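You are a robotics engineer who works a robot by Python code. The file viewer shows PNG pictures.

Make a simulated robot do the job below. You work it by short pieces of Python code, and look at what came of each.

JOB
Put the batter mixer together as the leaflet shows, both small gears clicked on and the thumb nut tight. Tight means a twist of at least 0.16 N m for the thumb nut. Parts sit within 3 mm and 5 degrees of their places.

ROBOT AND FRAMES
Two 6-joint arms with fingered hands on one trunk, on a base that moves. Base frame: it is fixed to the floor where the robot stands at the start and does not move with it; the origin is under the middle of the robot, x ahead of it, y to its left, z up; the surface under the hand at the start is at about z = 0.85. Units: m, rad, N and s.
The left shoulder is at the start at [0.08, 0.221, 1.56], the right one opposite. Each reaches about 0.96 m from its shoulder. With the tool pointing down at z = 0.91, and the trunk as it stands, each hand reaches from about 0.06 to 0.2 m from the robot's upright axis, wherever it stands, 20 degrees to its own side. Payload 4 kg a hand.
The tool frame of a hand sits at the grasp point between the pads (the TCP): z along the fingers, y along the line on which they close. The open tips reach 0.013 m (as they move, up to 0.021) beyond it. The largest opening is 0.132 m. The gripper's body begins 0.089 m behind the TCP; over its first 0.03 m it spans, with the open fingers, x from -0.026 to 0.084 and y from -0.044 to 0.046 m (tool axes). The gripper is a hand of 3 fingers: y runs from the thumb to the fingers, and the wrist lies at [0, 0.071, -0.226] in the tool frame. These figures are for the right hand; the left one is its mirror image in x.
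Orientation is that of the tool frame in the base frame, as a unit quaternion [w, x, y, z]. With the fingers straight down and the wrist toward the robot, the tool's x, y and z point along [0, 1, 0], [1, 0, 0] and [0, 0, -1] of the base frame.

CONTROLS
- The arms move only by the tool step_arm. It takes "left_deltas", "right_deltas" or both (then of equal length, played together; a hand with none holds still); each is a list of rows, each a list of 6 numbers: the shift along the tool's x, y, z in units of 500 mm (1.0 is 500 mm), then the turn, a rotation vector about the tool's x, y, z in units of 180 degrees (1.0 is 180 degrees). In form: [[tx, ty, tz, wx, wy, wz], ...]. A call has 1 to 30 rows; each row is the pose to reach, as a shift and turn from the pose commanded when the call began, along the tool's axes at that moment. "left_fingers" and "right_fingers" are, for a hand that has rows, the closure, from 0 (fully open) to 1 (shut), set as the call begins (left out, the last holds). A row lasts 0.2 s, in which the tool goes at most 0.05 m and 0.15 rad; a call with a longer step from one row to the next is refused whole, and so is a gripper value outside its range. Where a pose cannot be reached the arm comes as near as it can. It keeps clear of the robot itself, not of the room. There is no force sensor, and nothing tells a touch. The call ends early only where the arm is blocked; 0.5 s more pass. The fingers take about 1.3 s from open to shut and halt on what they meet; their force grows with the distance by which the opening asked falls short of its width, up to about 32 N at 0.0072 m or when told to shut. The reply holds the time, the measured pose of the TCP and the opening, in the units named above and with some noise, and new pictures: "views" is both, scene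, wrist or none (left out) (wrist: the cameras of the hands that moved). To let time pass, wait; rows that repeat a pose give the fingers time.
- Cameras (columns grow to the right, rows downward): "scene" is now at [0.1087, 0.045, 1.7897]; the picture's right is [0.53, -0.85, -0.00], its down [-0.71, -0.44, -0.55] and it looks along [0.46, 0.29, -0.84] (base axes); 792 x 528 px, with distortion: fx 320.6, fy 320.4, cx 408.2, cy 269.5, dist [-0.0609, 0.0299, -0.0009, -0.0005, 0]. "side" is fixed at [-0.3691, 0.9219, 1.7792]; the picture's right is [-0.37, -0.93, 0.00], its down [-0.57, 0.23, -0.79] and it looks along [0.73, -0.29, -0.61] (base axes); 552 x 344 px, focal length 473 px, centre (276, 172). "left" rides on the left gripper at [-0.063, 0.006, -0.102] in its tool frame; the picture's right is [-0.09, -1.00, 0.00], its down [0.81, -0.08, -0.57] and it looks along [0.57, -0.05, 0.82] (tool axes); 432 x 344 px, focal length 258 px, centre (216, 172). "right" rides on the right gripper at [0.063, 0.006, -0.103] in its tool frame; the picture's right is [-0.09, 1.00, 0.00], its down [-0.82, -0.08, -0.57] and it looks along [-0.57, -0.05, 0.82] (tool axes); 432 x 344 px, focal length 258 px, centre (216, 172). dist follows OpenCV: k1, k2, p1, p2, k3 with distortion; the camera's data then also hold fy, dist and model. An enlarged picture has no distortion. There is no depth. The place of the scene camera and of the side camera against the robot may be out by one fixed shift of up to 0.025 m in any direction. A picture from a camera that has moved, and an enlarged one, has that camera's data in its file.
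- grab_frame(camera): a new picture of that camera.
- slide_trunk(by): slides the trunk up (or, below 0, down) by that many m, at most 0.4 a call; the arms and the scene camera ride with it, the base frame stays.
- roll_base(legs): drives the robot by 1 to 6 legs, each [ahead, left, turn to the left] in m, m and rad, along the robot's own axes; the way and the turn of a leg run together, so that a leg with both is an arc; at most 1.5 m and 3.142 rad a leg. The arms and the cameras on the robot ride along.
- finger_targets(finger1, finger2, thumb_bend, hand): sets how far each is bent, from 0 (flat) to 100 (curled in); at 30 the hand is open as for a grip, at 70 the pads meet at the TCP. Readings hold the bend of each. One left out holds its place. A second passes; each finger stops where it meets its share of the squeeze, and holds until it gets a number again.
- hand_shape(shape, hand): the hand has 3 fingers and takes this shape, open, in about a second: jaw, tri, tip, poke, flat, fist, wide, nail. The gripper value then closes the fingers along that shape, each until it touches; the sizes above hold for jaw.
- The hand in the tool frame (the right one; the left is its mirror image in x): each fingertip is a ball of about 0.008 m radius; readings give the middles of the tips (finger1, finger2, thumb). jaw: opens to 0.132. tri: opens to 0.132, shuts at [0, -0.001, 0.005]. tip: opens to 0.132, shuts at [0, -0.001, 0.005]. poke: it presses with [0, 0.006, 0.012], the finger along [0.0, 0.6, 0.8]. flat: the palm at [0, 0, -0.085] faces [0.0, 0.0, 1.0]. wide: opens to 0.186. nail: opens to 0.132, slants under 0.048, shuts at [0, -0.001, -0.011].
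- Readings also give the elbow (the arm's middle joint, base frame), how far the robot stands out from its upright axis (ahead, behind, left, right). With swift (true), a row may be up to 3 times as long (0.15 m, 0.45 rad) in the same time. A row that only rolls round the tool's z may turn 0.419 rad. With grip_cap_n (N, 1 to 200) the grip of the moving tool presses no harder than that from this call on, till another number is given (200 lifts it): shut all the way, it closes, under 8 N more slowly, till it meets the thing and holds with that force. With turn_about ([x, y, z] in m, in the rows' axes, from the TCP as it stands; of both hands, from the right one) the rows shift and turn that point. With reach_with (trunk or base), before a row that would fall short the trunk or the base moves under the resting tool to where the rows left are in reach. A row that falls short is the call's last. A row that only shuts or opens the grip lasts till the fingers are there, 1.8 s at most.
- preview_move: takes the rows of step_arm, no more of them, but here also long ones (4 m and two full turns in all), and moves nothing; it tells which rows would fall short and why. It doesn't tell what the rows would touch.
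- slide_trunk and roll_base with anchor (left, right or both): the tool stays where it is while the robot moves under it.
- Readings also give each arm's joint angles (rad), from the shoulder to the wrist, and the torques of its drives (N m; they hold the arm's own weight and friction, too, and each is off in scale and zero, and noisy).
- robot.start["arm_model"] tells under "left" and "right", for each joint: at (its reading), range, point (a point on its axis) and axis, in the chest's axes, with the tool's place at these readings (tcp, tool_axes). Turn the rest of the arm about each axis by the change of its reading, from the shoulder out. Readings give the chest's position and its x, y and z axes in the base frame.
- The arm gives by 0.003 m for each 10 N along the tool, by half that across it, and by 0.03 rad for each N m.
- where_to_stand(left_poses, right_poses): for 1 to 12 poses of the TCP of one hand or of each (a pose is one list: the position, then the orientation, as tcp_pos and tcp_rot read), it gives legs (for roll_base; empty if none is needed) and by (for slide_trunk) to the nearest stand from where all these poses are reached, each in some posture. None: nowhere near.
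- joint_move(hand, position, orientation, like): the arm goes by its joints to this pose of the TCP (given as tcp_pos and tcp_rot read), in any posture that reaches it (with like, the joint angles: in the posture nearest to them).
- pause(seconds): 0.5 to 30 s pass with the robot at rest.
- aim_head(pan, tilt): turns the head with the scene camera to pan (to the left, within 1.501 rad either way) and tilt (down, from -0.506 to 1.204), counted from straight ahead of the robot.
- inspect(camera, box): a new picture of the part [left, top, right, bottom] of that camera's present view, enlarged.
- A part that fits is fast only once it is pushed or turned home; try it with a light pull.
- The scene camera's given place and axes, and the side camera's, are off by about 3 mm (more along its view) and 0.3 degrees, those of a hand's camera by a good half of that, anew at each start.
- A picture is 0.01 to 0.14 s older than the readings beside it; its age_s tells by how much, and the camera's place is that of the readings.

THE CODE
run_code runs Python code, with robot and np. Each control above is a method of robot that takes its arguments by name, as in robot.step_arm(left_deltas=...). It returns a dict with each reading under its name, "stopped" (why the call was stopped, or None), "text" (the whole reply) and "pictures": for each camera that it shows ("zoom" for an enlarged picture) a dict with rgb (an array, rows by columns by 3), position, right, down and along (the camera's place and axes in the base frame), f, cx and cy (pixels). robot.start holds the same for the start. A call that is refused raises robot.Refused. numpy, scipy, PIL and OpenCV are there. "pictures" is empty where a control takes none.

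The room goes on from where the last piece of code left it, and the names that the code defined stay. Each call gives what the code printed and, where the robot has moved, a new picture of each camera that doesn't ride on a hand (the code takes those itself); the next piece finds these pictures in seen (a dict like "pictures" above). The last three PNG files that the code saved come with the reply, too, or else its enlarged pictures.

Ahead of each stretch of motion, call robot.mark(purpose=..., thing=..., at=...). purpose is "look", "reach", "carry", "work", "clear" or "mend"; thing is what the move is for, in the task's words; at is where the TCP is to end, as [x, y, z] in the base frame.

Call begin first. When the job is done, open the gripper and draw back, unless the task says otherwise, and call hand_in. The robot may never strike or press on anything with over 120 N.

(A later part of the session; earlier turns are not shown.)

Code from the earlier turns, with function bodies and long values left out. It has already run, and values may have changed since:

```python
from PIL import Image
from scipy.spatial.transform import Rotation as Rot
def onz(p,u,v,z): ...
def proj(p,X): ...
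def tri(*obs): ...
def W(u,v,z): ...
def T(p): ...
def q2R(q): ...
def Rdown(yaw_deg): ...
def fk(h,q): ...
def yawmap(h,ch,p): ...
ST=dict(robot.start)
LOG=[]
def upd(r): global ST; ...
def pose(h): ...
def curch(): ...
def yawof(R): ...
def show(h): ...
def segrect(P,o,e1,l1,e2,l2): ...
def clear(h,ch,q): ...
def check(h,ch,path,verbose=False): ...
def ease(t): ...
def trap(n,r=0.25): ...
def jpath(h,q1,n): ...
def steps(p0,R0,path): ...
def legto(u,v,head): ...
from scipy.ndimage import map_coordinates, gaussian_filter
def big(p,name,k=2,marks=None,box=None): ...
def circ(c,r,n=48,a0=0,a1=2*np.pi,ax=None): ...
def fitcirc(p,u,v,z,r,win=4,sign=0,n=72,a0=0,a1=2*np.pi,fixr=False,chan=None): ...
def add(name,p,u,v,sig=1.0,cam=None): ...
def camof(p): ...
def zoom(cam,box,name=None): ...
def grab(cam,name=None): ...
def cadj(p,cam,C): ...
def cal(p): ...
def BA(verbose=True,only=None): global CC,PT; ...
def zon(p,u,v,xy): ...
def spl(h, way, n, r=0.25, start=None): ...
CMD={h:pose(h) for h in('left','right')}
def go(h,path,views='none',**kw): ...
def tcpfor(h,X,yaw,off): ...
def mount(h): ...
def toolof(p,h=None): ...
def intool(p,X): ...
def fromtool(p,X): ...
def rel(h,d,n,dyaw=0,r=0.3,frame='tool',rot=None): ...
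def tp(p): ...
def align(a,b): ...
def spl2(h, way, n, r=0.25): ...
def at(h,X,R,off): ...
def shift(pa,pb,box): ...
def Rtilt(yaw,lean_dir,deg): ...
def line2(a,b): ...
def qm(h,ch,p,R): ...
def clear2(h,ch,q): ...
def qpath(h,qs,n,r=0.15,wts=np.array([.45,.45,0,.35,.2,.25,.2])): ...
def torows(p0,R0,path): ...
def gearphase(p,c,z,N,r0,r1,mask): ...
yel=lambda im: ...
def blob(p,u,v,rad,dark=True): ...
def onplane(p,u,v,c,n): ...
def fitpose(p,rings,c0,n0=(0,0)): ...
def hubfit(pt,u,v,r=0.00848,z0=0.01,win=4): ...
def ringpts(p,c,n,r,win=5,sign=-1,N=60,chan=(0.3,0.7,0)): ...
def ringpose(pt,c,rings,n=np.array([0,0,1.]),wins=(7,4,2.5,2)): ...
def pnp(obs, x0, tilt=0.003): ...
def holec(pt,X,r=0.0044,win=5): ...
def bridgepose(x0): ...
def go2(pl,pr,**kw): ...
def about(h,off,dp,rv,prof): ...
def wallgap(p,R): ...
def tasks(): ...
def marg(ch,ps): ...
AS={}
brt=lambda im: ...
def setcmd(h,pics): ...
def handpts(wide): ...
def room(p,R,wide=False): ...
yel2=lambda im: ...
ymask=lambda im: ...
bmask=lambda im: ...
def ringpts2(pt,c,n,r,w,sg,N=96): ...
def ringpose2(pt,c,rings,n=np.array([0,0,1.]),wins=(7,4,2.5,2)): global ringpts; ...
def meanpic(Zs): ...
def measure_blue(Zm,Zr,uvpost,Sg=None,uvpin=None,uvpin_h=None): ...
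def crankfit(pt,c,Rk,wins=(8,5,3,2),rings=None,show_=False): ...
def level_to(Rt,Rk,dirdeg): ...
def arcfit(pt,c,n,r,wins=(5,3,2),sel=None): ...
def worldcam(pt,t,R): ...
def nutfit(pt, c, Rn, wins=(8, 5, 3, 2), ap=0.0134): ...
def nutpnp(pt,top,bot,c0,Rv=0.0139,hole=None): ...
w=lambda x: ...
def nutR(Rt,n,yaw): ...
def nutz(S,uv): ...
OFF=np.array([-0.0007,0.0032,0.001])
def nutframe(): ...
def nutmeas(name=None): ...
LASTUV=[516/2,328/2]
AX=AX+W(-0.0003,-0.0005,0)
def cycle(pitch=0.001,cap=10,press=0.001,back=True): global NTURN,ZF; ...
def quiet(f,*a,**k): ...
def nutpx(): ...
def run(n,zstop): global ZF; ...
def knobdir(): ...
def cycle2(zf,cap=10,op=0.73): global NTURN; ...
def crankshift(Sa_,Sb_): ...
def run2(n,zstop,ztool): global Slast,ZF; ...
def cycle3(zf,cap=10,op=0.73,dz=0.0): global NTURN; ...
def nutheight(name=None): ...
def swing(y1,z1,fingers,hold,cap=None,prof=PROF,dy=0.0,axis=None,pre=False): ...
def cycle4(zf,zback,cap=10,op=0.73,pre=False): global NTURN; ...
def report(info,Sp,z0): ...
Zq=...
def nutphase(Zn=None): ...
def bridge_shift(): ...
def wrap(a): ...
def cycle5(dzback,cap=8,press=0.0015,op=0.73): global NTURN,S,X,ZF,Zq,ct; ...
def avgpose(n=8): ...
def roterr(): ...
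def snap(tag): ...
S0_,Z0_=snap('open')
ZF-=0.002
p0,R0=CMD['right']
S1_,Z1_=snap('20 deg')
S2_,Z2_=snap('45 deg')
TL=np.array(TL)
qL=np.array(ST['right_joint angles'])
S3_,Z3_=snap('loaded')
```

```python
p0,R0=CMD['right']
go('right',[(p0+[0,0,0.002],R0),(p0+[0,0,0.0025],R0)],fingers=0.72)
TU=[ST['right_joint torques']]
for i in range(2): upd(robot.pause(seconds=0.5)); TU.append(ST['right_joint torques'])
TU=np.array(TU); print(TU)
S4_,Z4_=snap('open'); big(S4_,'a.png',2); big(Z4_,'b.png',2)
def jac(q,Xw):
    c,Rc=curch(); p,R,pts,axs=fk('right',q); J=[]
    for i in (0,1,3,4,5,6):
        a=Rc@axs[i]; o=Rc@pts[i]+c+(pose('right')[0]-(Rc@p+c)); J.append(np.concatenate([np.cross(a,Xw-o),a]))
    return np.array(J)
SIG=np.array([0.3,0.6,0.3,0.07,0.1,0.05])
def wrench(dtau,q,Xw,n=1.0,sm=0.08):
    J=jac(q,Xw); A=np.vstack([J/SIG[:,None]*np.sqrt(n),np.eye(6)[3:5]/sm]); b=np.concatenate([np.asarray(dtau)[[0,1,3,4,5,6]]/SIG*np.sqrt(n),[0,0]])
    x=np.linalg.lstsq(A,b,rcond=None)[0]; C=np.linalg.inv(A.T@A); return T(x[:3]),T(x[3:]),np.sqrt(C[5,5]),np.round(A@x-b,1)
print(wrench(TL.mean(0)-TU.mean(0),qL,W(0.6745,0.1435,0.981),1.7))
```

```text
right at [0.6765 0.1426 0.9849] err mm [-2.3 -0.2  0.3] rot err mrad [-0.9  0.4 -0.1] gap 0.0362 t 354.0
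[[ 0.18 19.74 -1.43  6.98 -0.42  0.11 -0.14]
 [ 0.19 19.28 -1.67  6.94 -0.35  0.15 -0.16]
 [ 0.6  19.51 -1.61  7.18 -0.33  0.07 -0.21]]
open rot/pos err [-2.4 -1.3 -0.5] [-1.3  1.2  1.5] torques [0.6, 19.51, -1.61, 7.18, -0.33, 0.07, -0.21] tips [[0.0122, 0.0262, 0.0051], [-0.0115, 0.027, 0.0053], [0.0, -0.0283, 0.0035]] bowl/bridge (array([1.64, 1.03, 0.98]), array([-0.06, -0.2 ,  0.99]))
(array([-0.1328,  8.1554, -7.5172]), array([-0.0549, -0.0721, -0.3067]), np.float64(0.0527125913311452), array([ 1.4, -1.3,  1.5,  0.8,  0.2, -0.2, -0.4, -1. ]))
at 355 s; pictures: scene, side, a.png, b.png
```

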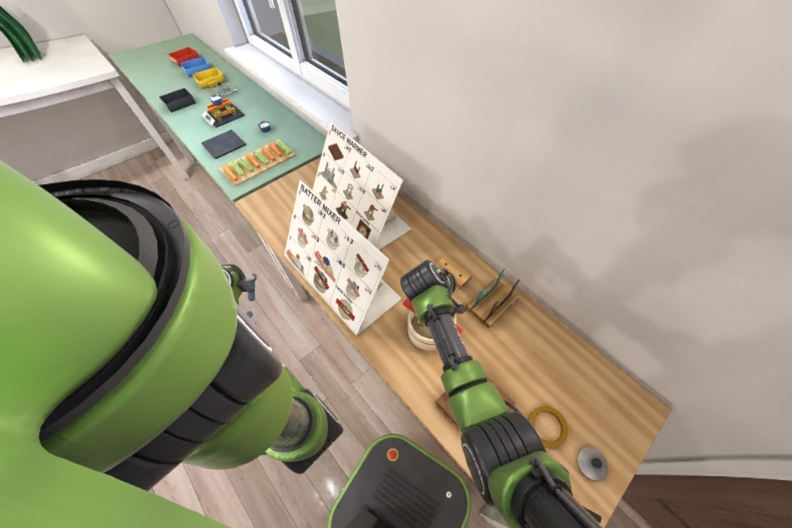

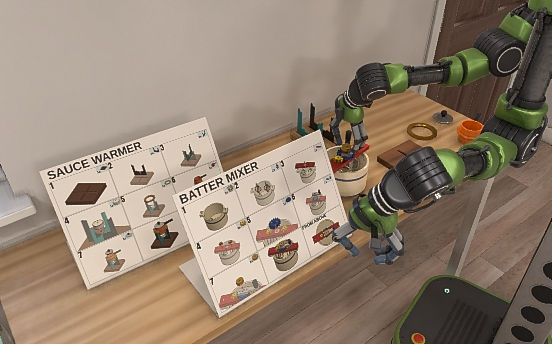

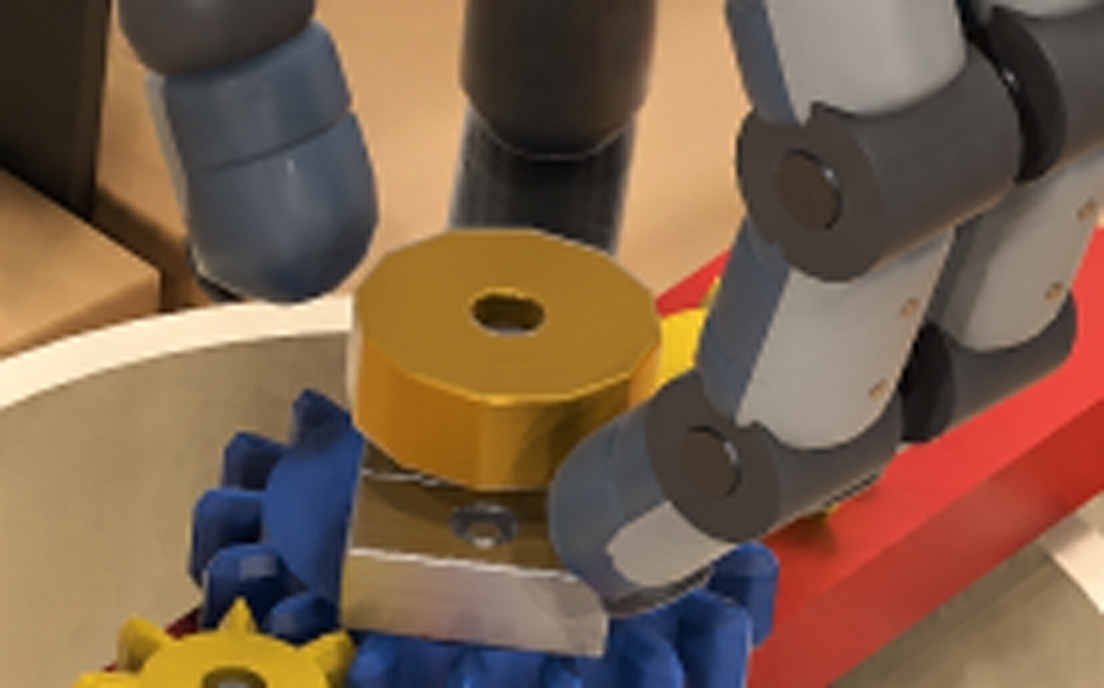

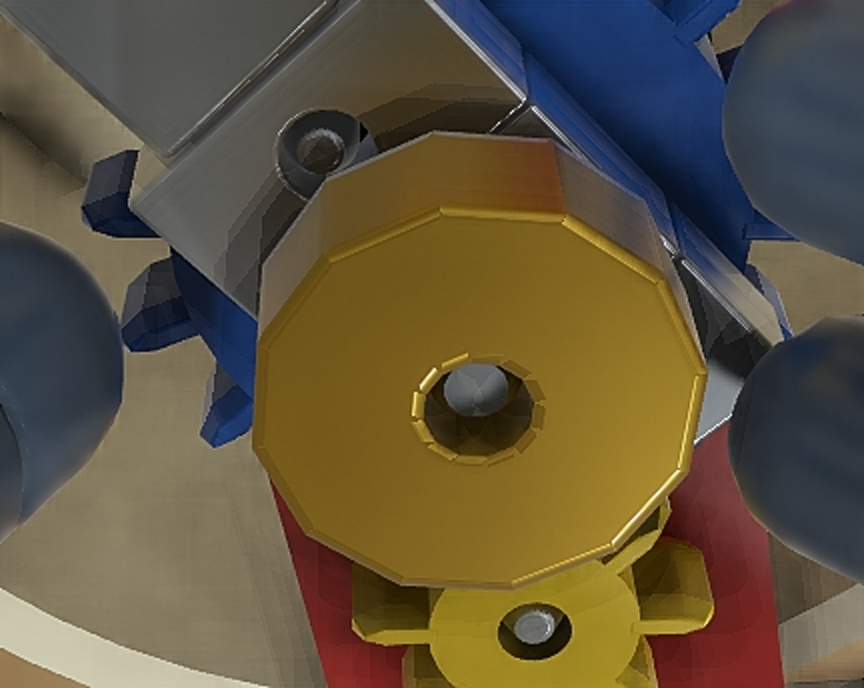

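```python
def phase_side(S_,sel=None):
    s=cal(S_); im=np.asarray(S_['rgb']).astype(float)
    uv,c,r,E=fitcirc(s,256,153,0.9855,0.0036,win=7,sign=1,chan=[0.6,0.4,0]); c=zon(s,*uv,AS['post2']); c=onz(s,*uv,c[2])
    # vertical edges between the side faces: gradient along the ring at mid height
    A=np.radians(np.arange(*sel,0.25)); out=0
    for dz in np.linspace(-0.0025,-0.008,8):
        P=proj(s,np.array([c+W(0.0139*np.cos(a),0.0139*np.sin(a),dz) for a in A])); I=np.stack([map_coordinates(gaussian_filter(im[...,k],0.7),[P[:,1]-.5,P[:,0]-.5],order=3) for k in range(3)],1)
        out=out+np.linalg.norm(np.gradient(I,axis=0),axis=1)
    from scipy.signal import find_peaks
    pk,_=find_peaks(out,distance=60); return [(round(float(np.degrees(A[k])),1),round(float(out[k]),1)) for k in pk],round(c[2],5)
print('start',phase_side(S0_,(70,195))); print('20',phase_side(S1_,(70,135))); print('45',phase_side(S2_,(70,128))); print('open',phase_side(S4_,(70,165)))
def phase_hand(Z_,pts):
    t_,R_=toolof(Z_); p=cal(Z_); out=[]
    for a,b in pts:
        d=T(onz(p,b[0]/2,b[1]/2,0.9855)-onz(p,a[0]/2,a[1]/2,0.9855)); out.append(round(np.degrees(np.arctan2(d[1],d[0]))%30,1))
    return out
print('hand start',phase_hand(Zq,[((235,272),(682,287)),((406,124),(498,512)),((533,127),(388,509)),((297,180),(598,468)),((636,192),(292,460)),((237,374),(665,385))]))
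print('hand open',phase_hand(Z4_,[((441,208),(513,588)),((564,216),(403,583)),((329,258),(614,547)),((661,280),(307,529)),((260,346),(686,470)),((704,377),(254,447))]))
```

```text
start ([(71.5, 2.1), (87.8, 3.0), (114.5, 9.4), (131.0, 2.2), (149.8, 1.8), (174.8, 7.1), (194.0, 2.2)], np.float64(0.98547))
20 ([(72.8, 7.9), (98.5, 3.8), (124.2, 20.2)], np.float64(0.98533))
45 ([(88.2, 5.3), (104.5, 1.6), (121.2, 7.5)], np.float64(0.98429))
open ([(89.5, 4.4), (111.0, 2.3), (127.5, 13.8), (153.8, 20.6)], np.float64(0.98427))
hand start [np.float64(10.1), np.float64(25.1), np.float64(25.3), np.float64(25.0), np.float64(24.9), np.float64(10.4)]
hand open [np.float64(7.8), np.float64(8.2), np.float64(7.8), np.float64(7.4), np.float64(8.0), np.float64(7.3)]
at 355 s; pictures: none, as the robot has not moved
```

```python
ZF=nutframe()[2]+0.0005
AX=AX+W(-0.0005,0.0003,0)
quiet(swing,229.5,ZF,0.72,0,dy=0.0005,prof=np.cumsum([0.5,1,1,1,1,1,0.5])/6)
LASTUV[:]=[254,183]
S,Zq,X,ct,res,cost=nutheight('b.png'); print(T(X),ct*1000,res,cost); big(S,'a.png',2)
TU=[ST['right_joint torques']]; print(TU,ST['right_fingertips'])
```

```text
(array([0.6767, 0.1427, 0.9873]), array([0.6767, 0.1464, 0.9876]), np.float64(11.4))
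[0.6736 0.1436 0.9845] [-2.9515  1.2233  2.7746] [0.0005, 0.0005] 11.4
[[-0.25, 17.2, -1.34, 7.7, 0.01, 0.4, -0.24]] [[0.0122, 0.0262, 0.0051], [-0.0115, 0.027, 0.0053], [0.0, -0.0283, 0.0035]]
at 357 s; pictures: scene, side, b.png, a.png
```

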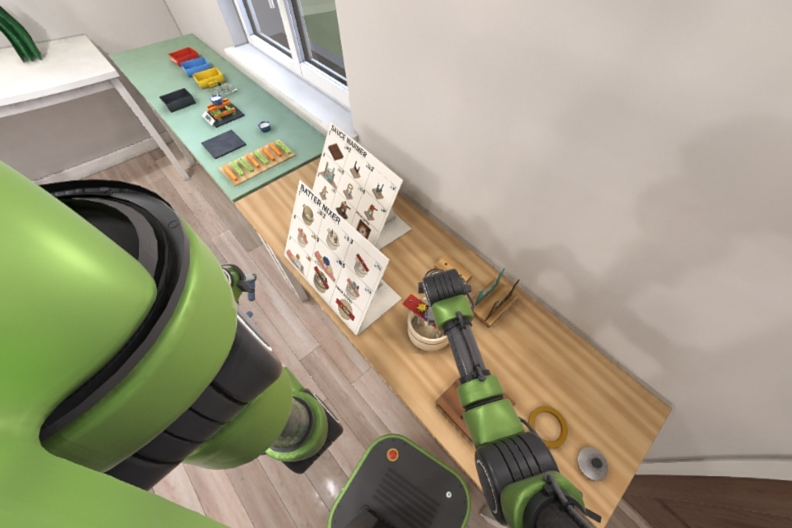

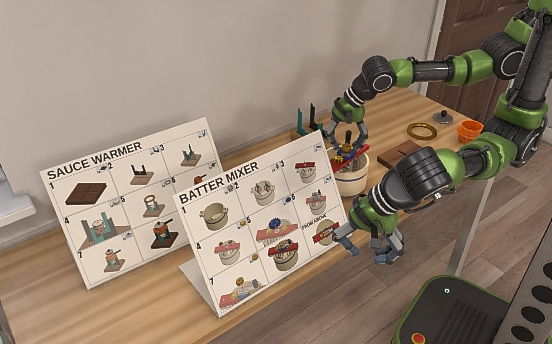

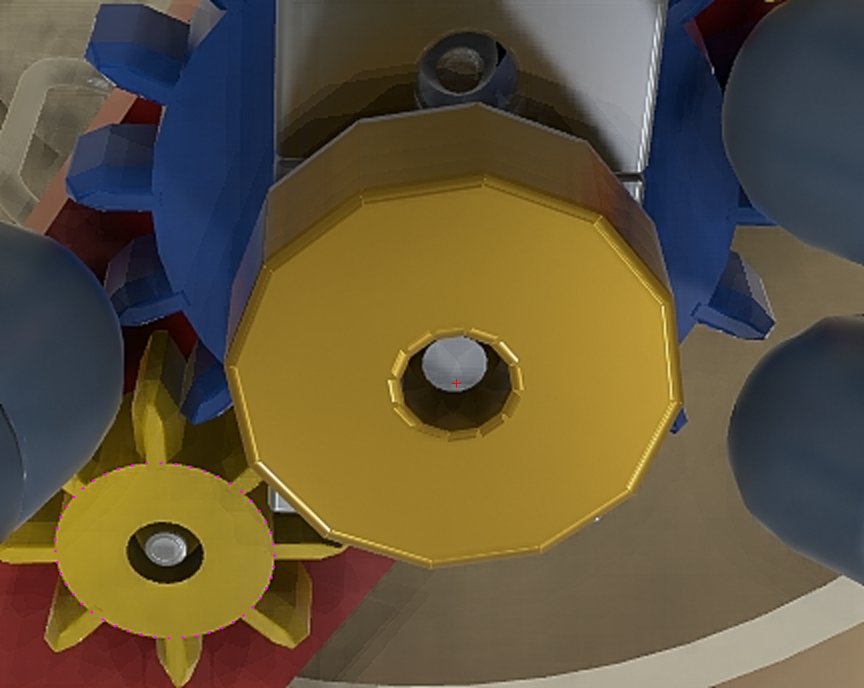

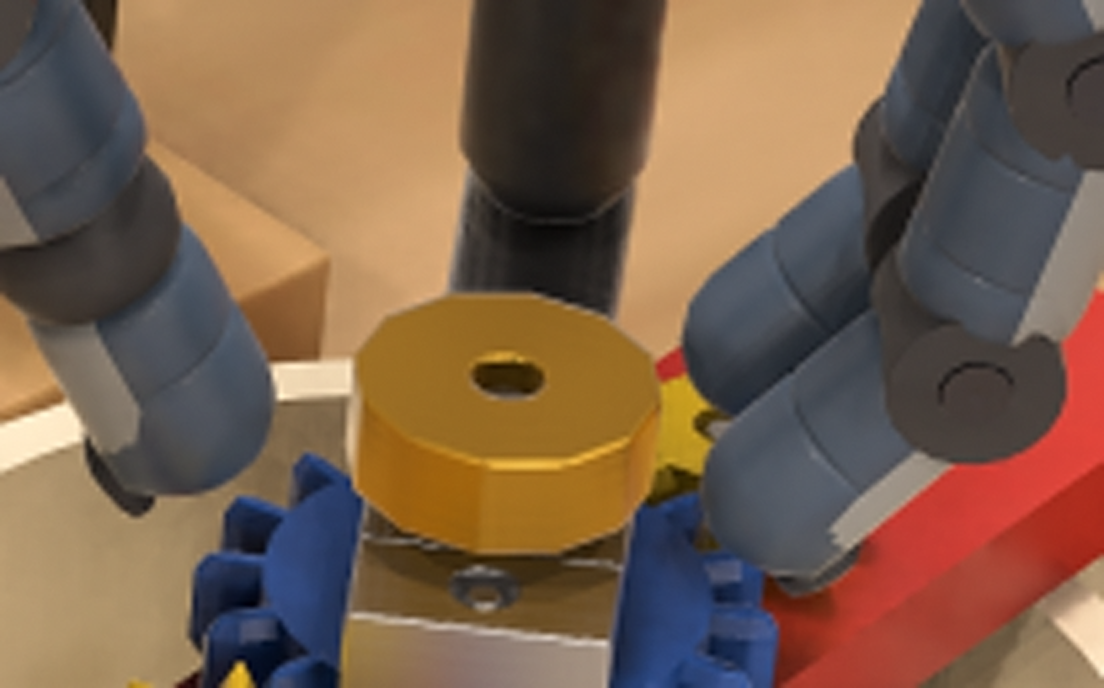

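```python
p0,R0=CMD['right']
robot.mark(purpose='work',thing='thumb nut (tighten)',at=list(map(float,p0+R0@[-0.0023,-0.0007,0])))
go('right',[(p0+R0@[-0.0023,-0.0007,0.0003],R0)]*2)
TU=[ST['right_joint torques']]
Zq=meanpic([zoom('right',[160,110,270,197]) for _ in range(4)]); big(Zq,'b.png',2)
print(TU,[np.round(a,1) for a in roterr()])
```

```text
right at [0.6731 0.1477 0.987 ] err mm [-3.3  0.   2.2] rot err mrad [ 1.  -5.5  1.9] gap 0.0376 t 357.5
[[-0.01, 18.27, -1.43, 7.14, -0.17, 0.2, -0.14]] [array([ 3.5, -7.6,  1.1]), array([-2.1,  0. ,  1.4])]
at 358 s; pictures: scene, side, b.png
```

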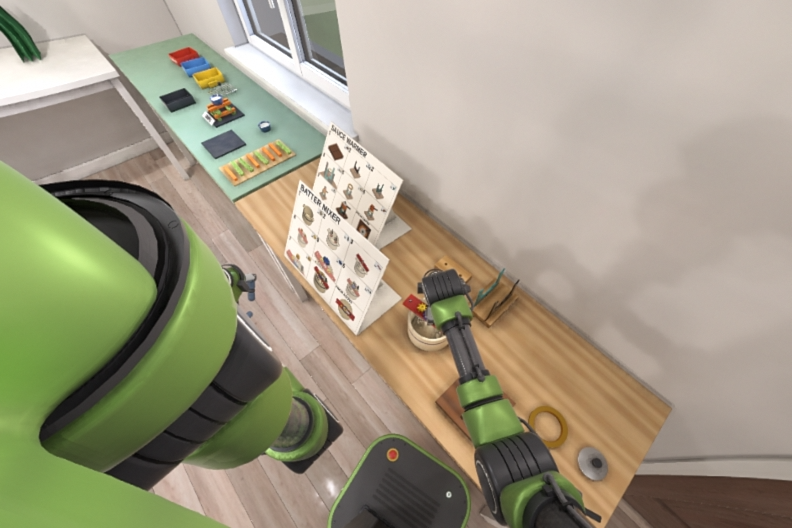

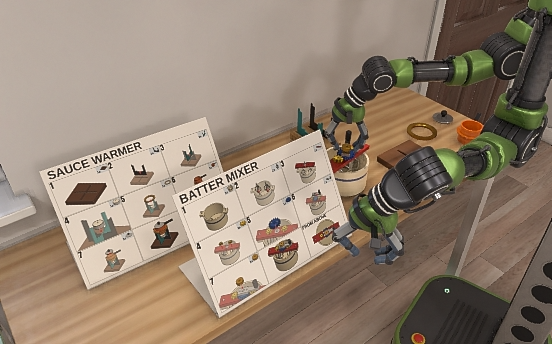

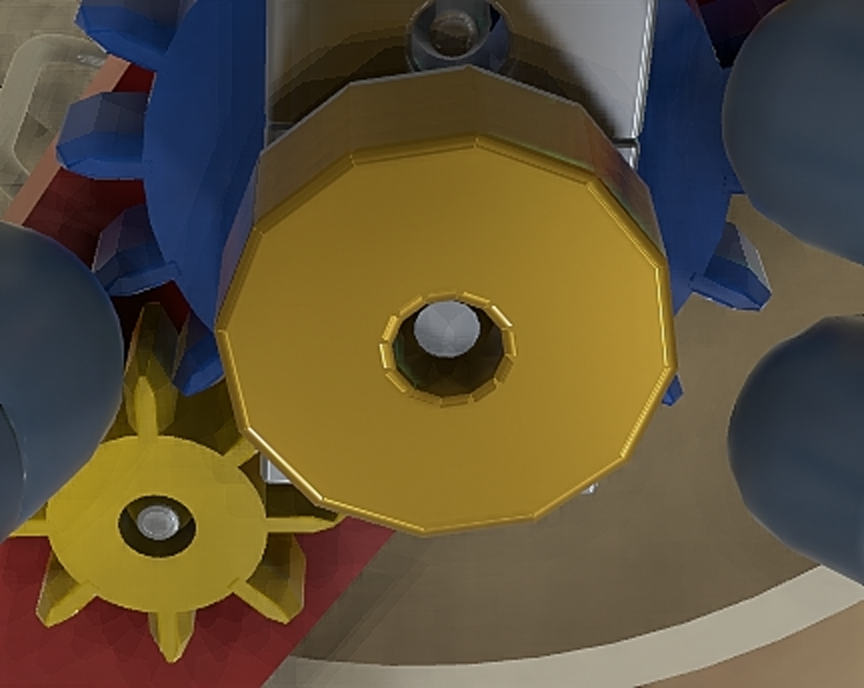

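```python
print(onplane(tp(Zq),448/2,349/2,np.array([0,0,0.0013]),np.array([0,0,1.]))*1000)
OFF=np.array([0.0,0.0018,0.0013]); AX=nutframe().copy(); ZF=AX[2]
T229=np.array([0.35,17.7,-1.43,7.35,-0.06,0.35,-0.2]); T183=TU183=np.array([0.32,19.5,-1.57,7.03,-0.37,0.11,-0.17])
def twist(n=2):
    TT=[ST['right_joint torques']]
    for i in range(n): upd(robot.pause(seconds=0.5)); TT.append(ST['right_joint torques'])
    y=yawof(pose('right')[1]); b=T183+(T229-T183)*(y-183.3)/46
    w=wrench(np.mean(TT,0)-b,np.array(ST['right_joint angles']),W(0.6737,0.1443,0.981),1.5); print('yaw %.1f'%y,'F',np.round(w[0],1),'M',np.round(w[1],3),'+-%.2f'%w[2],w[3],np.round(np.mean(TT,0),2))
quiet(swing,209.5,ZF-0.0018,0.93,1,cap=30,prof=[0.05,0.2,0.4,0.6,0.8,1.0])
twist(0)
S1_,Z1_=snap('20 deg'); print(phase_side(S1_,(70,135)))
big(S1_,'a.png',2); big(Z1_,'b.png',2)
```

```text
[0.3473 1.5166 1.3   ]
yaw 210.0 F [-1.6  0.7 -2.4] M [-0.062 -0.073 -0.37 ] +-0.06 [ 1.6 -1.4  1.3  1.   0.3 -0.2 -0.5 -1.1] [-0.7  17.71 -1.55  5.91  0.15 -0.03  0.2 ]
20 deg rot/pos err [-1.5 -2.8  6.3] [-1.3  0.1  2.6] torques [-0.7, 17.71, -1.55, 5.91, 0.15, -0.03, 0.2] tips [[0.0122, 0.0102, 0.0029], [-0.0125, 0.013, 0.0036], [-0.0002, -0.0124, 0.0005]] bowl/bridge (array([1.71, 2.88, 0.98]), array([-2.2 , -6.73,  0.97]))
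([(73.8, 6.1), (99.8, 3.2), (115.0, 2.6), (130.5, 38.6)], np.float64(0.98391))
at 361 s; pictures: scene, side, a.png, b.png
```

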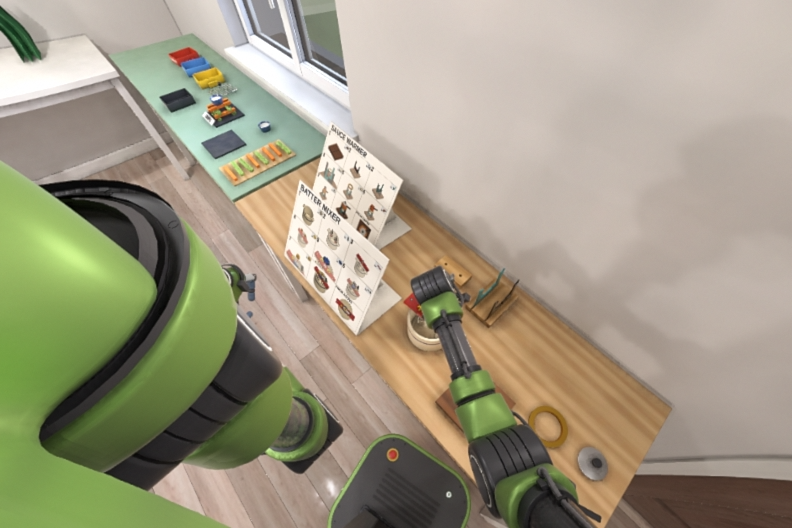

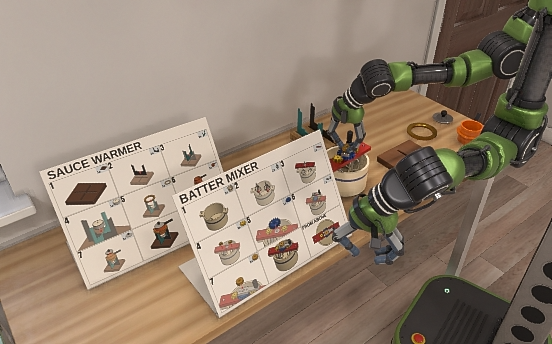

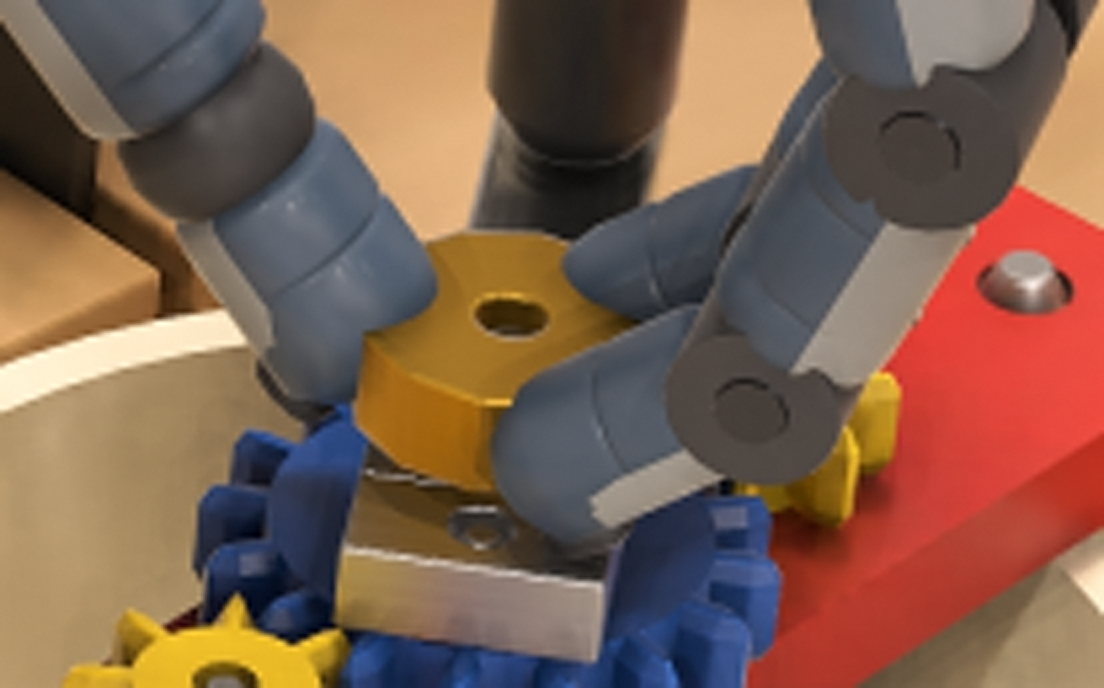

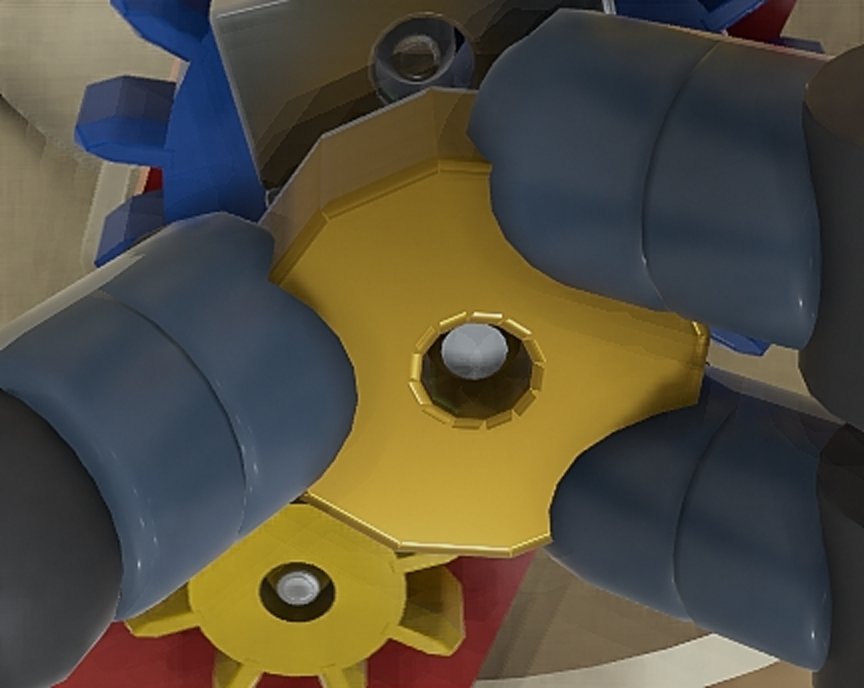

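```python
for r in LOG[-45:]:
    if 'right_joint torques' not in r: continue
    y=yawof(q2R(r['right_tcp_rot'])); b=T183+(T229-T183)*(y-183.3)/46
    if y<175: continue
    q=np.array(r['right_joint angles']); c,Rc=curch(); p,R,pts,axs=fk('right',q); Xw=np.array(r['right_tcp_pos'])+R@[0,0,0]+q2R(r['right_tcp_rot'])@[0,0.002,0.005]
    J=np.array([np.concatenate([np.cross(Rc@axs[i],Xw-(Rc@(pts[i]-p)+r['right_tcp_pos'])),Rc@axs[i]]) for i in (0,1,3,4,5,6)])
    A=np.vstack([J/SIG[:,None],np.eye(6)[3:5]/0.08]); bb=np.concatenate([(np.array(r['right_joint torques'])-b)[[0,1,3,4,5,6]]/SIG,[0,0]]); x=np.linalg.lstsq(A,bb,rcond=None)[0]
    print(r['time_s'],'yaw %.0f gap %.3f'%(y,r['right_finger_gap']),'F',np.round(T(x[:3]),1),'Mz %.2f'%x[5])
```

```text
227.7 yaw 228 gap 0.038 F [-0.   0.2 -0.1] Mz 0.03
235.3 yaw 229 gap 0.038 F [0.3 0.  0.4] Mz -0.05
243.6 yaw 228 gap 0.038 F [ 0.3 -0.3 -0.1] Mz 0.04
251.4 yaw 228 gap 0.038 F [ 0.4  0.4 -1. ] Mz -0.00
259.5 yaw 228 gap 0.039 F [ 0.2 -0.1 -0.2] Mz 0.05
267.7 yaw 228 gap 0.038 F [-0.1 -0.1  0.2] Mz 0.03
268.4 yaw 228 gap 0.038 F [-0.2 -0.5  0.4] Mz -0.07
276.4 yaw 228 gap 0.036 F [0.1 0.  0.4] Mz 0.09
283.6 yaw 228 gap 0.035 F [0.3 0.  0.4] Mz 0.00
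291.5 yaw 228 gap 0.035 F [ 0.1 -0.3  0.7] Mz 0.03
299.3 yaw 228 gap 0.034 F [ 0.4 -0.   0.1] Mz 0.01
307.3 yaw 228 gap 0.035 F [-0.8 -0.6  0.9] Mz 0.07
315.1 yaw 228 gap 0.036 F [0.3 0.2 0. ] Mz 0.06
323.2 yaw 228 gap 0.035 F [-0.7 -0.4  1.4] Mz -0.09
331.0 yaw 228 gap 0.035 F [ 0.4  0.2 -0.1] Mz -0.03
338.9 yaw 228 gap 0.036 F [ 0.6  0.3 -0.5] Mz -0.00
346.8 yaw 228 gap 0.035 F [0.5 0.1 0.2] Mz 0.09
347.3 yaw 228 gap 0.035 F [ 0.6  0.7 -0.9] Mz -0.08
350.1 yaw 208 gap 0.015 F [ 0.6 -1.2 -3.2] Mz -0.21
351.5 yaw 184 gap 0.015 F [-0.3  7.8 -6.9] Mz -0.41
352.0 yaw 184 gap 0.015 F [ 0.   8.3 -7.3] Mz -0.30
352.5 yaw 184 gap 0.015 F [ 0.   8.5 -7.5] Mz -0.31
353.0 yaw 183 gap 0.015 F [-0.1  7.7 -8. ] Mz -0.20
354.0 yaw 183 gap 0.036 F [0.  0.1 0.1] Mz -0.03
354.5 yaw 183 gap 0.038 F [ 0.   0.2 -0.4] Mz 0.01
355.0 yaw 183 gap 0.038 F [-0.1 -0.3  0.4] Mz 0.02
356.9 yaw 230 gap 0.038 F [-0.6  0.1  0.4] Mz 0.10
357.5 yaw 230 gap 0.038 F [-0.4 -0.4  0.5] Mz -0.11
360.1 yaw 210 gap 0.018 F [-1.6  0.7 -2.4] Mz -0.36
at 361 s; pictures: none, as the robot has not moved
```

```python
c,Rc=curch()
def mr(r):
    q=np.array(r['right_joint angles']); p,R,pts,axs=fk('right',q)
    A=axs[4:7]; M=np.linalg.solve(A,np.array(r['right_joint torques'])[4:7])
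    # wrist centre: nearest point of the three axes
    Q=sum(np.eye(3)-np.outer(a,a) for a in A); wc=np.linalg.solve(Q,sum((np.eye(3)-np.outer(a,a))@o for a,o in zip(A,pts[4:7])))
    rv=p+R@[0,0.002,0.005]-wc; rv/=np.linalg.norm(rv); return M@rv/(-rv[2])
grp={}
for r in LOG:
    if r.get('time_s',0)<194 or 'right_joint torques' not in r: continue
    y=yawof(q2R(r['right_tcp_rot'])); k=(round(y/10)*10,r['right_finger_gap']<0.025); grp.setdefault(k,[]).append((r['time_s'],round(float(mr(r)),2)))
for k in sorted(grp): v=[a[1] for a in grp[k]]; print(k,'mean %.2f sd %.2f'%(np.mean(v),np.std(v)),grp[k] if len(v)<6 else v)
```

```text
(140, True) mean -0.05 sd 0.05 [-0.0, -0.02, -0.04, -0.11, -0.04, -0.08, -0.06, -0.0, -0.02, -0.0, -0.16, -0.01, -0.03, -0.11, 0.02, -0.15, -0.03, -0.03, -0.15]
(180, False) mean -0.15 sd 0.03 [(354.0, -0.11), (354.5, -0.16), (355.0, -0.18)]
(180, True) mean 0.17 sd 0.08 [(351.5, 0.28), (352.0, 0.15), (352.5, 0.18), (353.0, 0.07)]
(210, True) mean 0.10 sd 0.09 [(350.1, 0.01), (360.1, 0.18)]
(230, False) mean -0.27 sd 0.07 [-0.13, -0.3, -0.31, -0.29, -0.23, -0.33, -0.28, -0.34, -0.27, -0.18, -0.37, -0.27, -0.3, -0.29, -0.3, -0.34, -0.13, -0.24, -0.28, -0.37, -0.17, -0.34, -0.11]
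(230, True) mean -0.20 sd 0.05 [(194.6, -0.28), (195.9, -0.17), (196.7, -0.16)]
at 361 s; pictures: none, as the robot has not moved
```

```python
p0,R0=CMD['right']
robot.mark(purpose='clear',thing='thumb nut',at=list(map(float,p0+[0,0,0.006])))
go('right',[(p0+[0,0,0.001],R0),(p0+[0,0,0.004],R0),(p0+[0,0,0.0065],R0)],fingers=0.70)
S4_,Z4_=snap('open'); big(Z4_,'b.png',2)
Hb=meanpic([grab('right') for _ in range(4)]); big(Hb,'c.png',2)
Sg=meanpic([zoom('side',[322,122,372,170]) for _ in range(2)]); big(Sg,'a.png',2)
print(phase_side(S4_,(70,165)))
```

```text
right at [0.6747 0.1487 0.9915] err mm [-2.1  1.6  2. ] rot err mrad [-0.6 -3.1 -0.5] gap 0.0392 t 362.5
open rot/pos err [-2.1 -3.6 -0.9] [-1.5  0.8  1.2] torques [0.76, 19.38, -1.5, 7.09, -0.19, 0.19, -0.24] tips [[0.0114, 0.0268, 0.0064], [-0.012, 0.0276, 0.005], [0.0005, -0.0289, 0.0039]] bowl/bridge (array([0.89, 3.76, 0.98]), array([-3.1 , -9.76,  0.96]))
([(81.0, 2.4), (97.0, 2.9), (122.8, 12.3), (139.8, 1.6), (155.2, 2.2)], np.float64(0.98344))
at 362 s; pictures: scene, side, b.png, c.png, a.png
```

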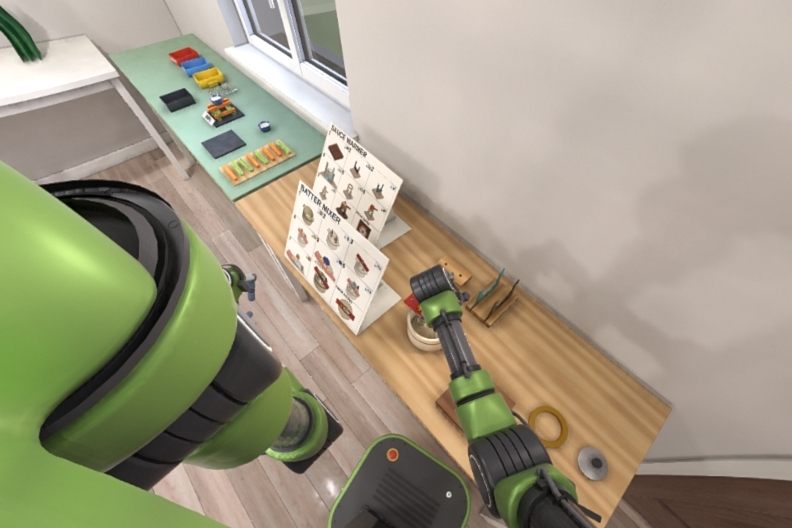

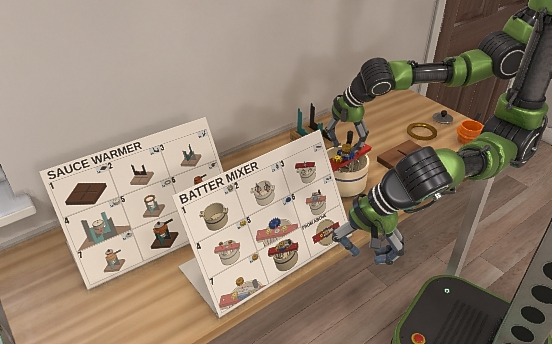

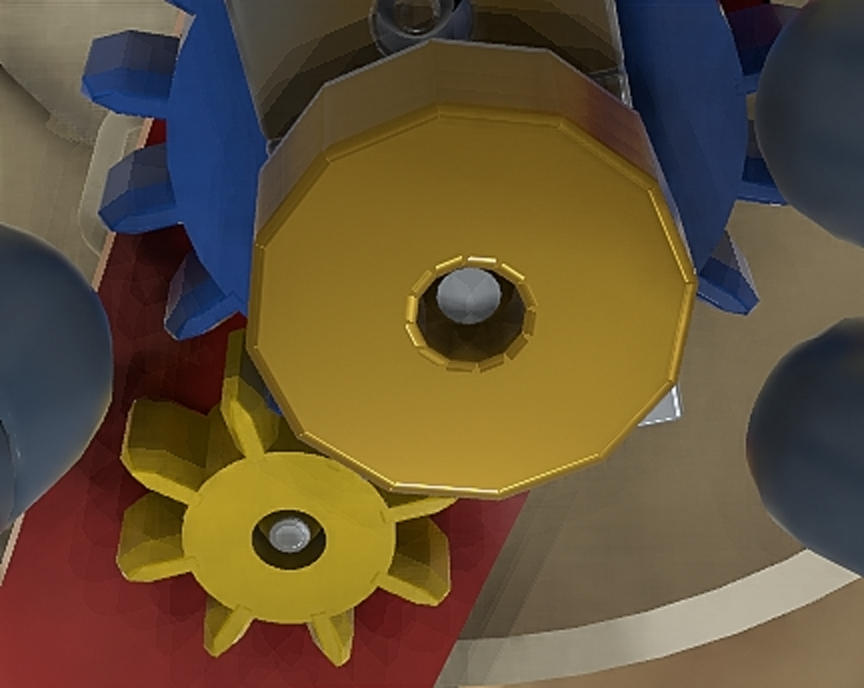

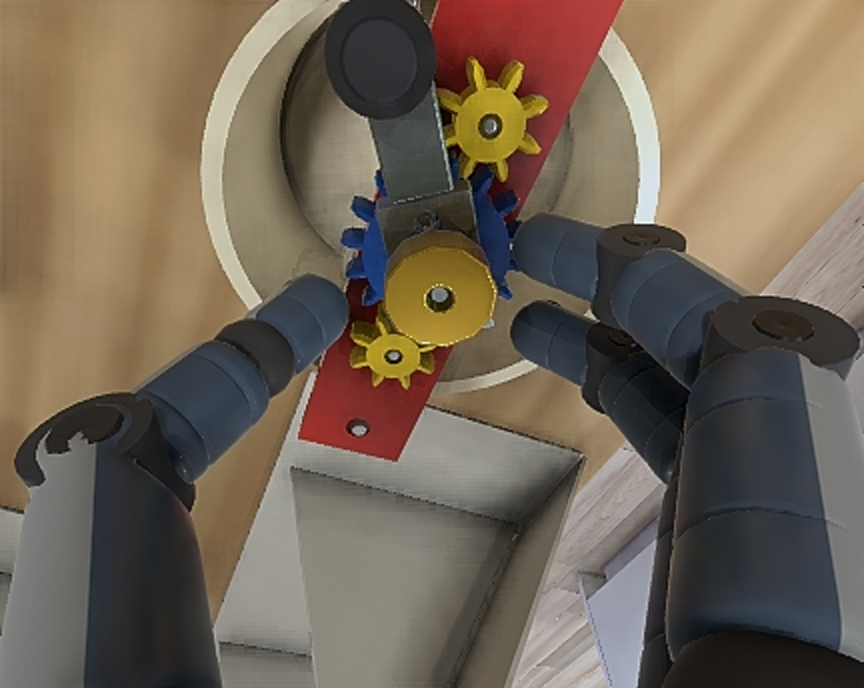

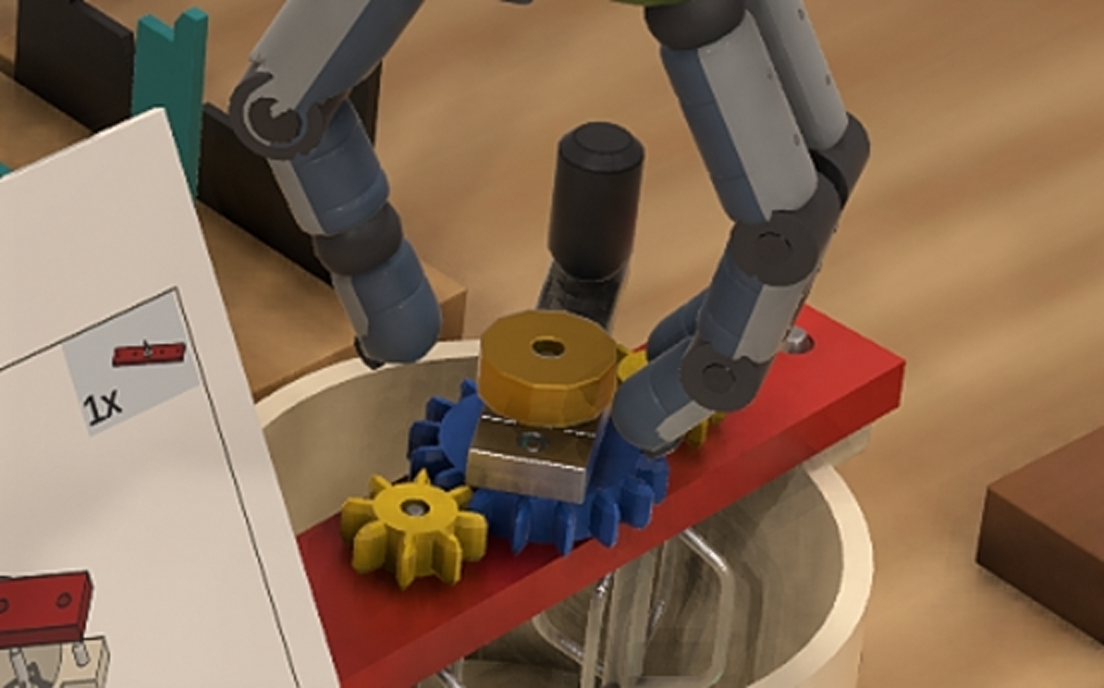

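```python
hb=cal(Hb); sg=cal(Sg); t_,R_=toolof(Hb)
gl=onz(hb,393/2,356/2,0.9623); gr=onz(hb,490/2,126/2,0.9623); d=T(gr-gl); axdir=np.degrees(np.arctan2(d[1],d[0]))%360; print('bridge axis',axdir,np.linalg.norm(d))
Kt,res=tri((hb,378/2,55/2),(sg,600/2,140/2)); Nt,res2=tri((hb,439/2,297/2),(sg,547/2,347/2)); Gl,res3=tri((hb,393/2,356/2),(sg,416/2,508/2))
print(T(Kt),res,T(Nt),res2,T(Gl),res3); d=T(Kt-Nt); kd=np.degrees(np.arctan2(d[1],d[0]))%360; print('knob dir',kd,np.hypot(d[0],d[1]))
print('in tool: knob',R_.T@(Kt-t_)*1000,'nut',R_.T@(Nt-t_)*1000,T(t_))
sa_=onz(sg,416/2,508/2,0.9623); print('gL side',T(sa_),'nut side',T(onz(sg,547/2,347/2,0.9853)))
```

```text
bridge axis 273.19012905845483 0.07241285269874632
[0.7042 0.1022 1.0016] [0.0002, 0.0002] [0.6729 0.1455 0.9852] [0.0003, 0.0003] [0.6706 0.1815 0.9624] [0.0006, 0.0006]
knob dir 305.91427554225936 0.05346699365255406
in tool: knob [ 54.0368  -2.3531 -10.727 ] nut [0.8515 3.0797 5.6099] [0.6753 0.1479 0.9907]
gL side [0.6701 0.1811 0.9623] nut side [0.6725 0.1454 0.9853]
at 362 s; pictures: none, as the robot has not moved
```

```python
p0,R0=CMD['right']; bias=t_-p0; THB=np.array([0.0005,-0.0289,0.004])
def pushpose(phi,gap=0.0):
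    a=np.radians(phi); K=Nt+W(0.0535*np.cos(a),0.0535*np.sin(a),0); th=K+(0.0171+gap)*W(-np.sin(a),np.cos(a),0); p=th-R0@THB-bias; p[2]=p0[2]; return p
way=[(p0+(R0@[0.03,0,0])*[1,1,0],R0),(pushpose(306,0.005),R0),(pushpose(298),R0),(pushpose(286),R0),(pushpose(274.2),R0)]
path=spl2('right',way,14,r=0.3); print(steps(p0,R0,path),check('right',curch(),path),min(room(p,R)[1] for p,R in path))
for p,R in path:
    th=p+bias+R@THB; print(T(p),'thumb-nut %.1f thumb-knob0 %.1f'%(np.linalg.norm((th-Nt)[:2])*1000,np.linalg.norm((th-Kt)[:2])*1000))
robot.mark(purpose='work',thing='crank (turn it along the bridge)',at=list(map(float,path[-1][0])))
go('right',path)
Hb=meanpic([grab('right') for _ in range(4)]); big(Hb,'b.png',2)
Sg=meanpic([zoom('side',[325,122,380,170]) for _ in range(2)]); big(Sg,'a.png',2)
```

```text
(np.float64(0.009072565510577698), 8.42223434879886e-17) (np.float64(0.453), {'leaf': 0.096, 'leaf2': 0.31, 'wall': 0.24}) 0.1164
[0.6778 0.1457 0.9895] thumb-nut 32.2 thumb-knob0 58.1
[0.6798 0.1427 0.9895] thumb-nut 32.9 thumb-knob0 54.9
[0.6829 0.1378 0.9895] thumb-nut 34.4 thumb-knob0 50.2
[0.6866 0.1312 0.9895] thumb-nut 37.5 thumb-knob0 43.9
[0.6903 0.1237 0.9895] thumb-nut 41.9 thumb-knob0 37.3
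[0.694  0.1159 0.9895] thumb-nut 47.4 thumb-knob0 31.3
[0.6978 0.1077 0.9895] thumb-nut 54.0 thumb-knob0 26.4
[0.6982 0.1002 0.9895] thumb-nut 58.0 thumb-knob0 21.7
[0.6924 0.0943 0.9895] thumb-nut 56.8 thumb-knob0 13.6
[0.6858 0.0887 0.9895] thumb-nut 56.1 thumb-knob0 5.4
[0.6798 0.084  0.9895] thumb-nut 56.2 thumb-knob0 3.8
[0.675  0.0812 0.9895] thumb-nut 56.2 thumb-knob0 8.6
[0.6716 0.0796 0.9895] thumb-nut 56.2 thumb-knob0 12.0
[0.6701 0.0789 0.9895] thumb-nut 56.2 thumb-knob0 13.6
right at [0.6697 0.0794 0.9916] err mm [-0.4  0.5  2.1] rot err mrad [-3.4 -3.4 -0.5] gap 0.0397 t 365.6
at 366 s; pictures: scene, side, b.png, a.png
```

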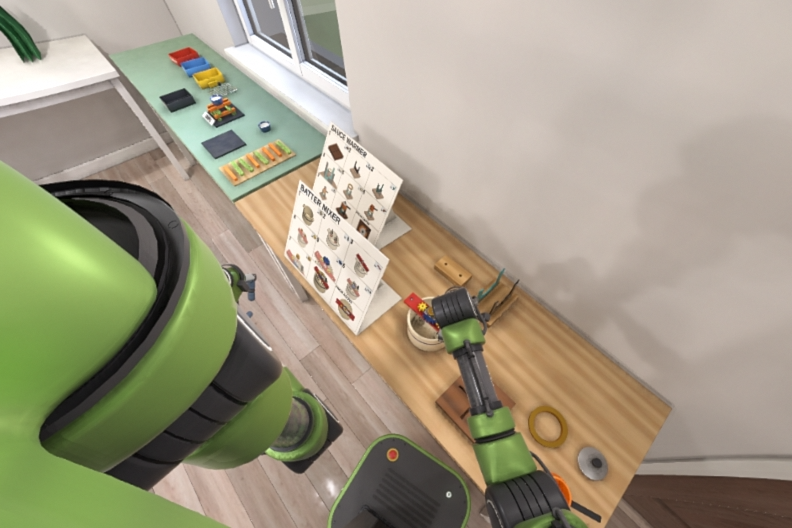

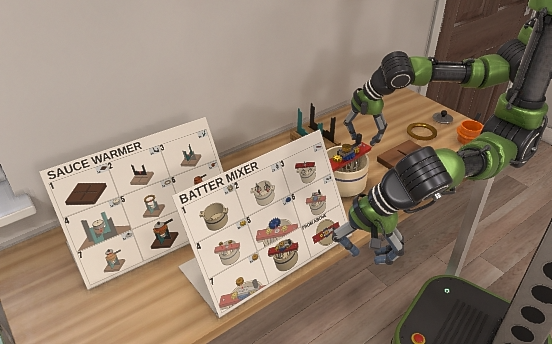

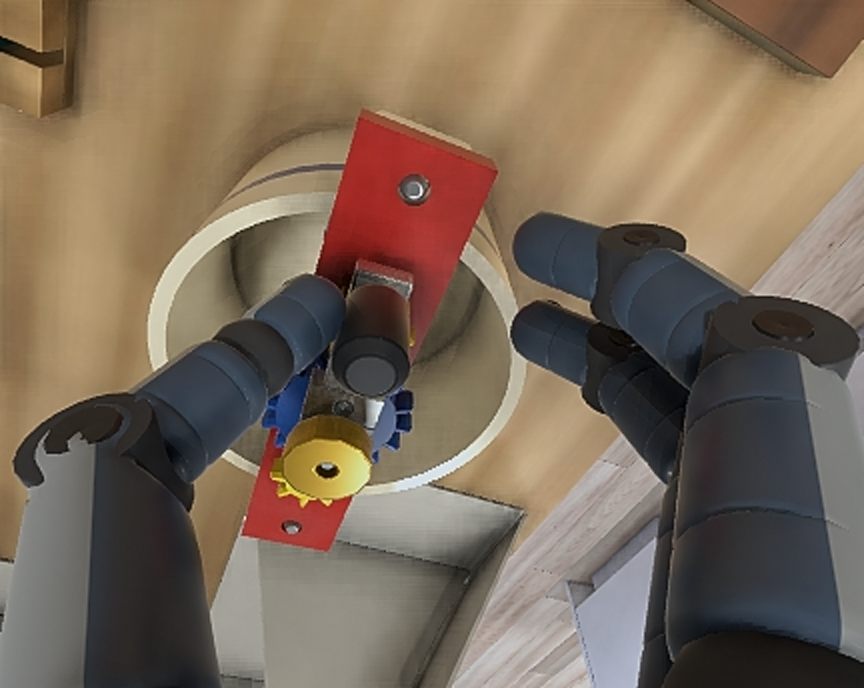

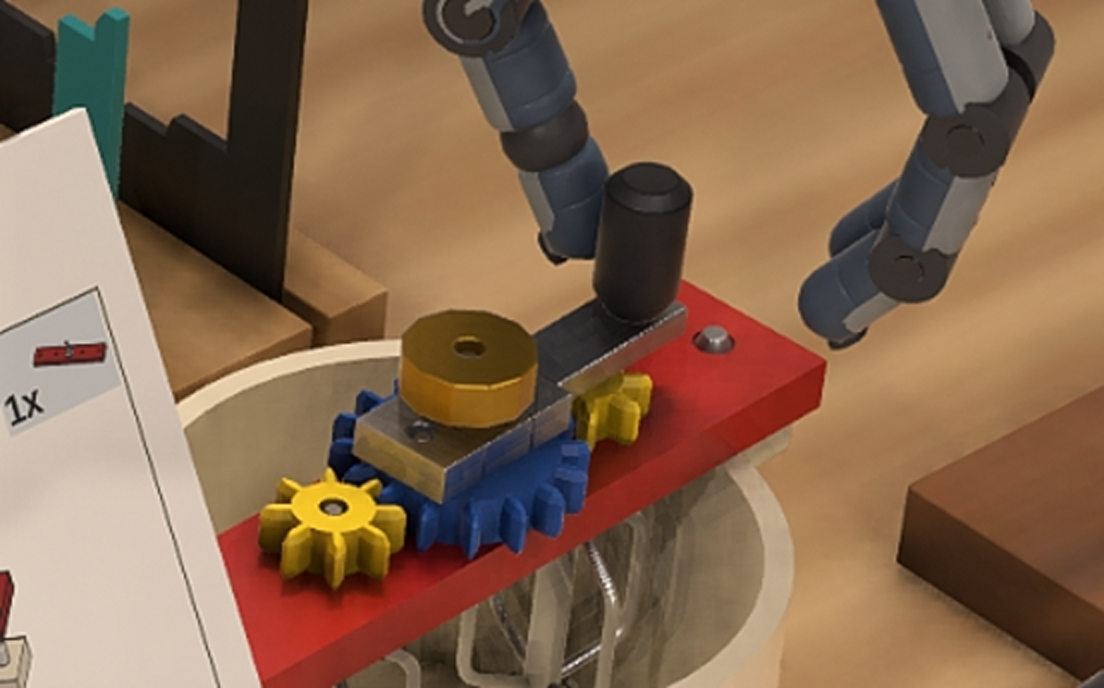

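```python
hb=cal(Hb); sg=cal(Sg)
K2,res=tri((hb,371/2,375/2),(sg,650/2,180/2)); N2,res2=tri((hb,327/2,470/2),(sg,469/2,347/2)); P2,res3=tri((hb,414/2,189/2),(sg,714/2,333/2)); PL=onz(hb,291/2,528/2,P2[2])
print(T(K2),res,T(N2),res2,T(P2),res3,T(PL))
ang=lambda d:np.degrees(np.arctan2(T(d)[1],T(d)[0]))%360
print('knob dir',ang(K2-N2),'bridge',ang(P2-N2),ang(P2-PL))
p0,R0=CMD['right']
endp=W(0.56,-0.13,1.10); Re=Rdown(185)
way=[(p0+R0@[0,-0.004,0]+[0,0,0.03],R0),(W(0.645,0.02,1.07),Rdown(203)),(endp,Re)]
path=spl2('right',way,12); print(steps(p0,R0,path),check('right',curch(),path),[room(p,R,True) for p,R in path][:5])
print(T(pose('left')[0]),yawof(pose('left')[1]))
```

```text
[0.6766 0.0931 1.0027] [0.0005, 0.0005] [0.6724 0.1458 0.9857] [0.0004, 0.0004] [0.6776 0.0656 0.9525] [0.0004, 0.0004] [0.6685 0.2248 0.9525]
knob dir 274.5138800078561 bridge 273.72209128971633 273.2918820576457
(np.float64(0.03526132479991745), 0.05377852684643085) (np.float64(0.23), {'leaf': 0.159, 'leaf2': 0.375, 'wall': 0.265}) [(0.2597, 0.1117), (0.2578, 0.1166), (0.2615, 0.1217), (0.2732, 0.129), (0.2861, 0.1413)]
[0.3036 0.4531 1.0466] 221.07353417555814
at 366 s; pictures: none, as the robot has not moved
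```

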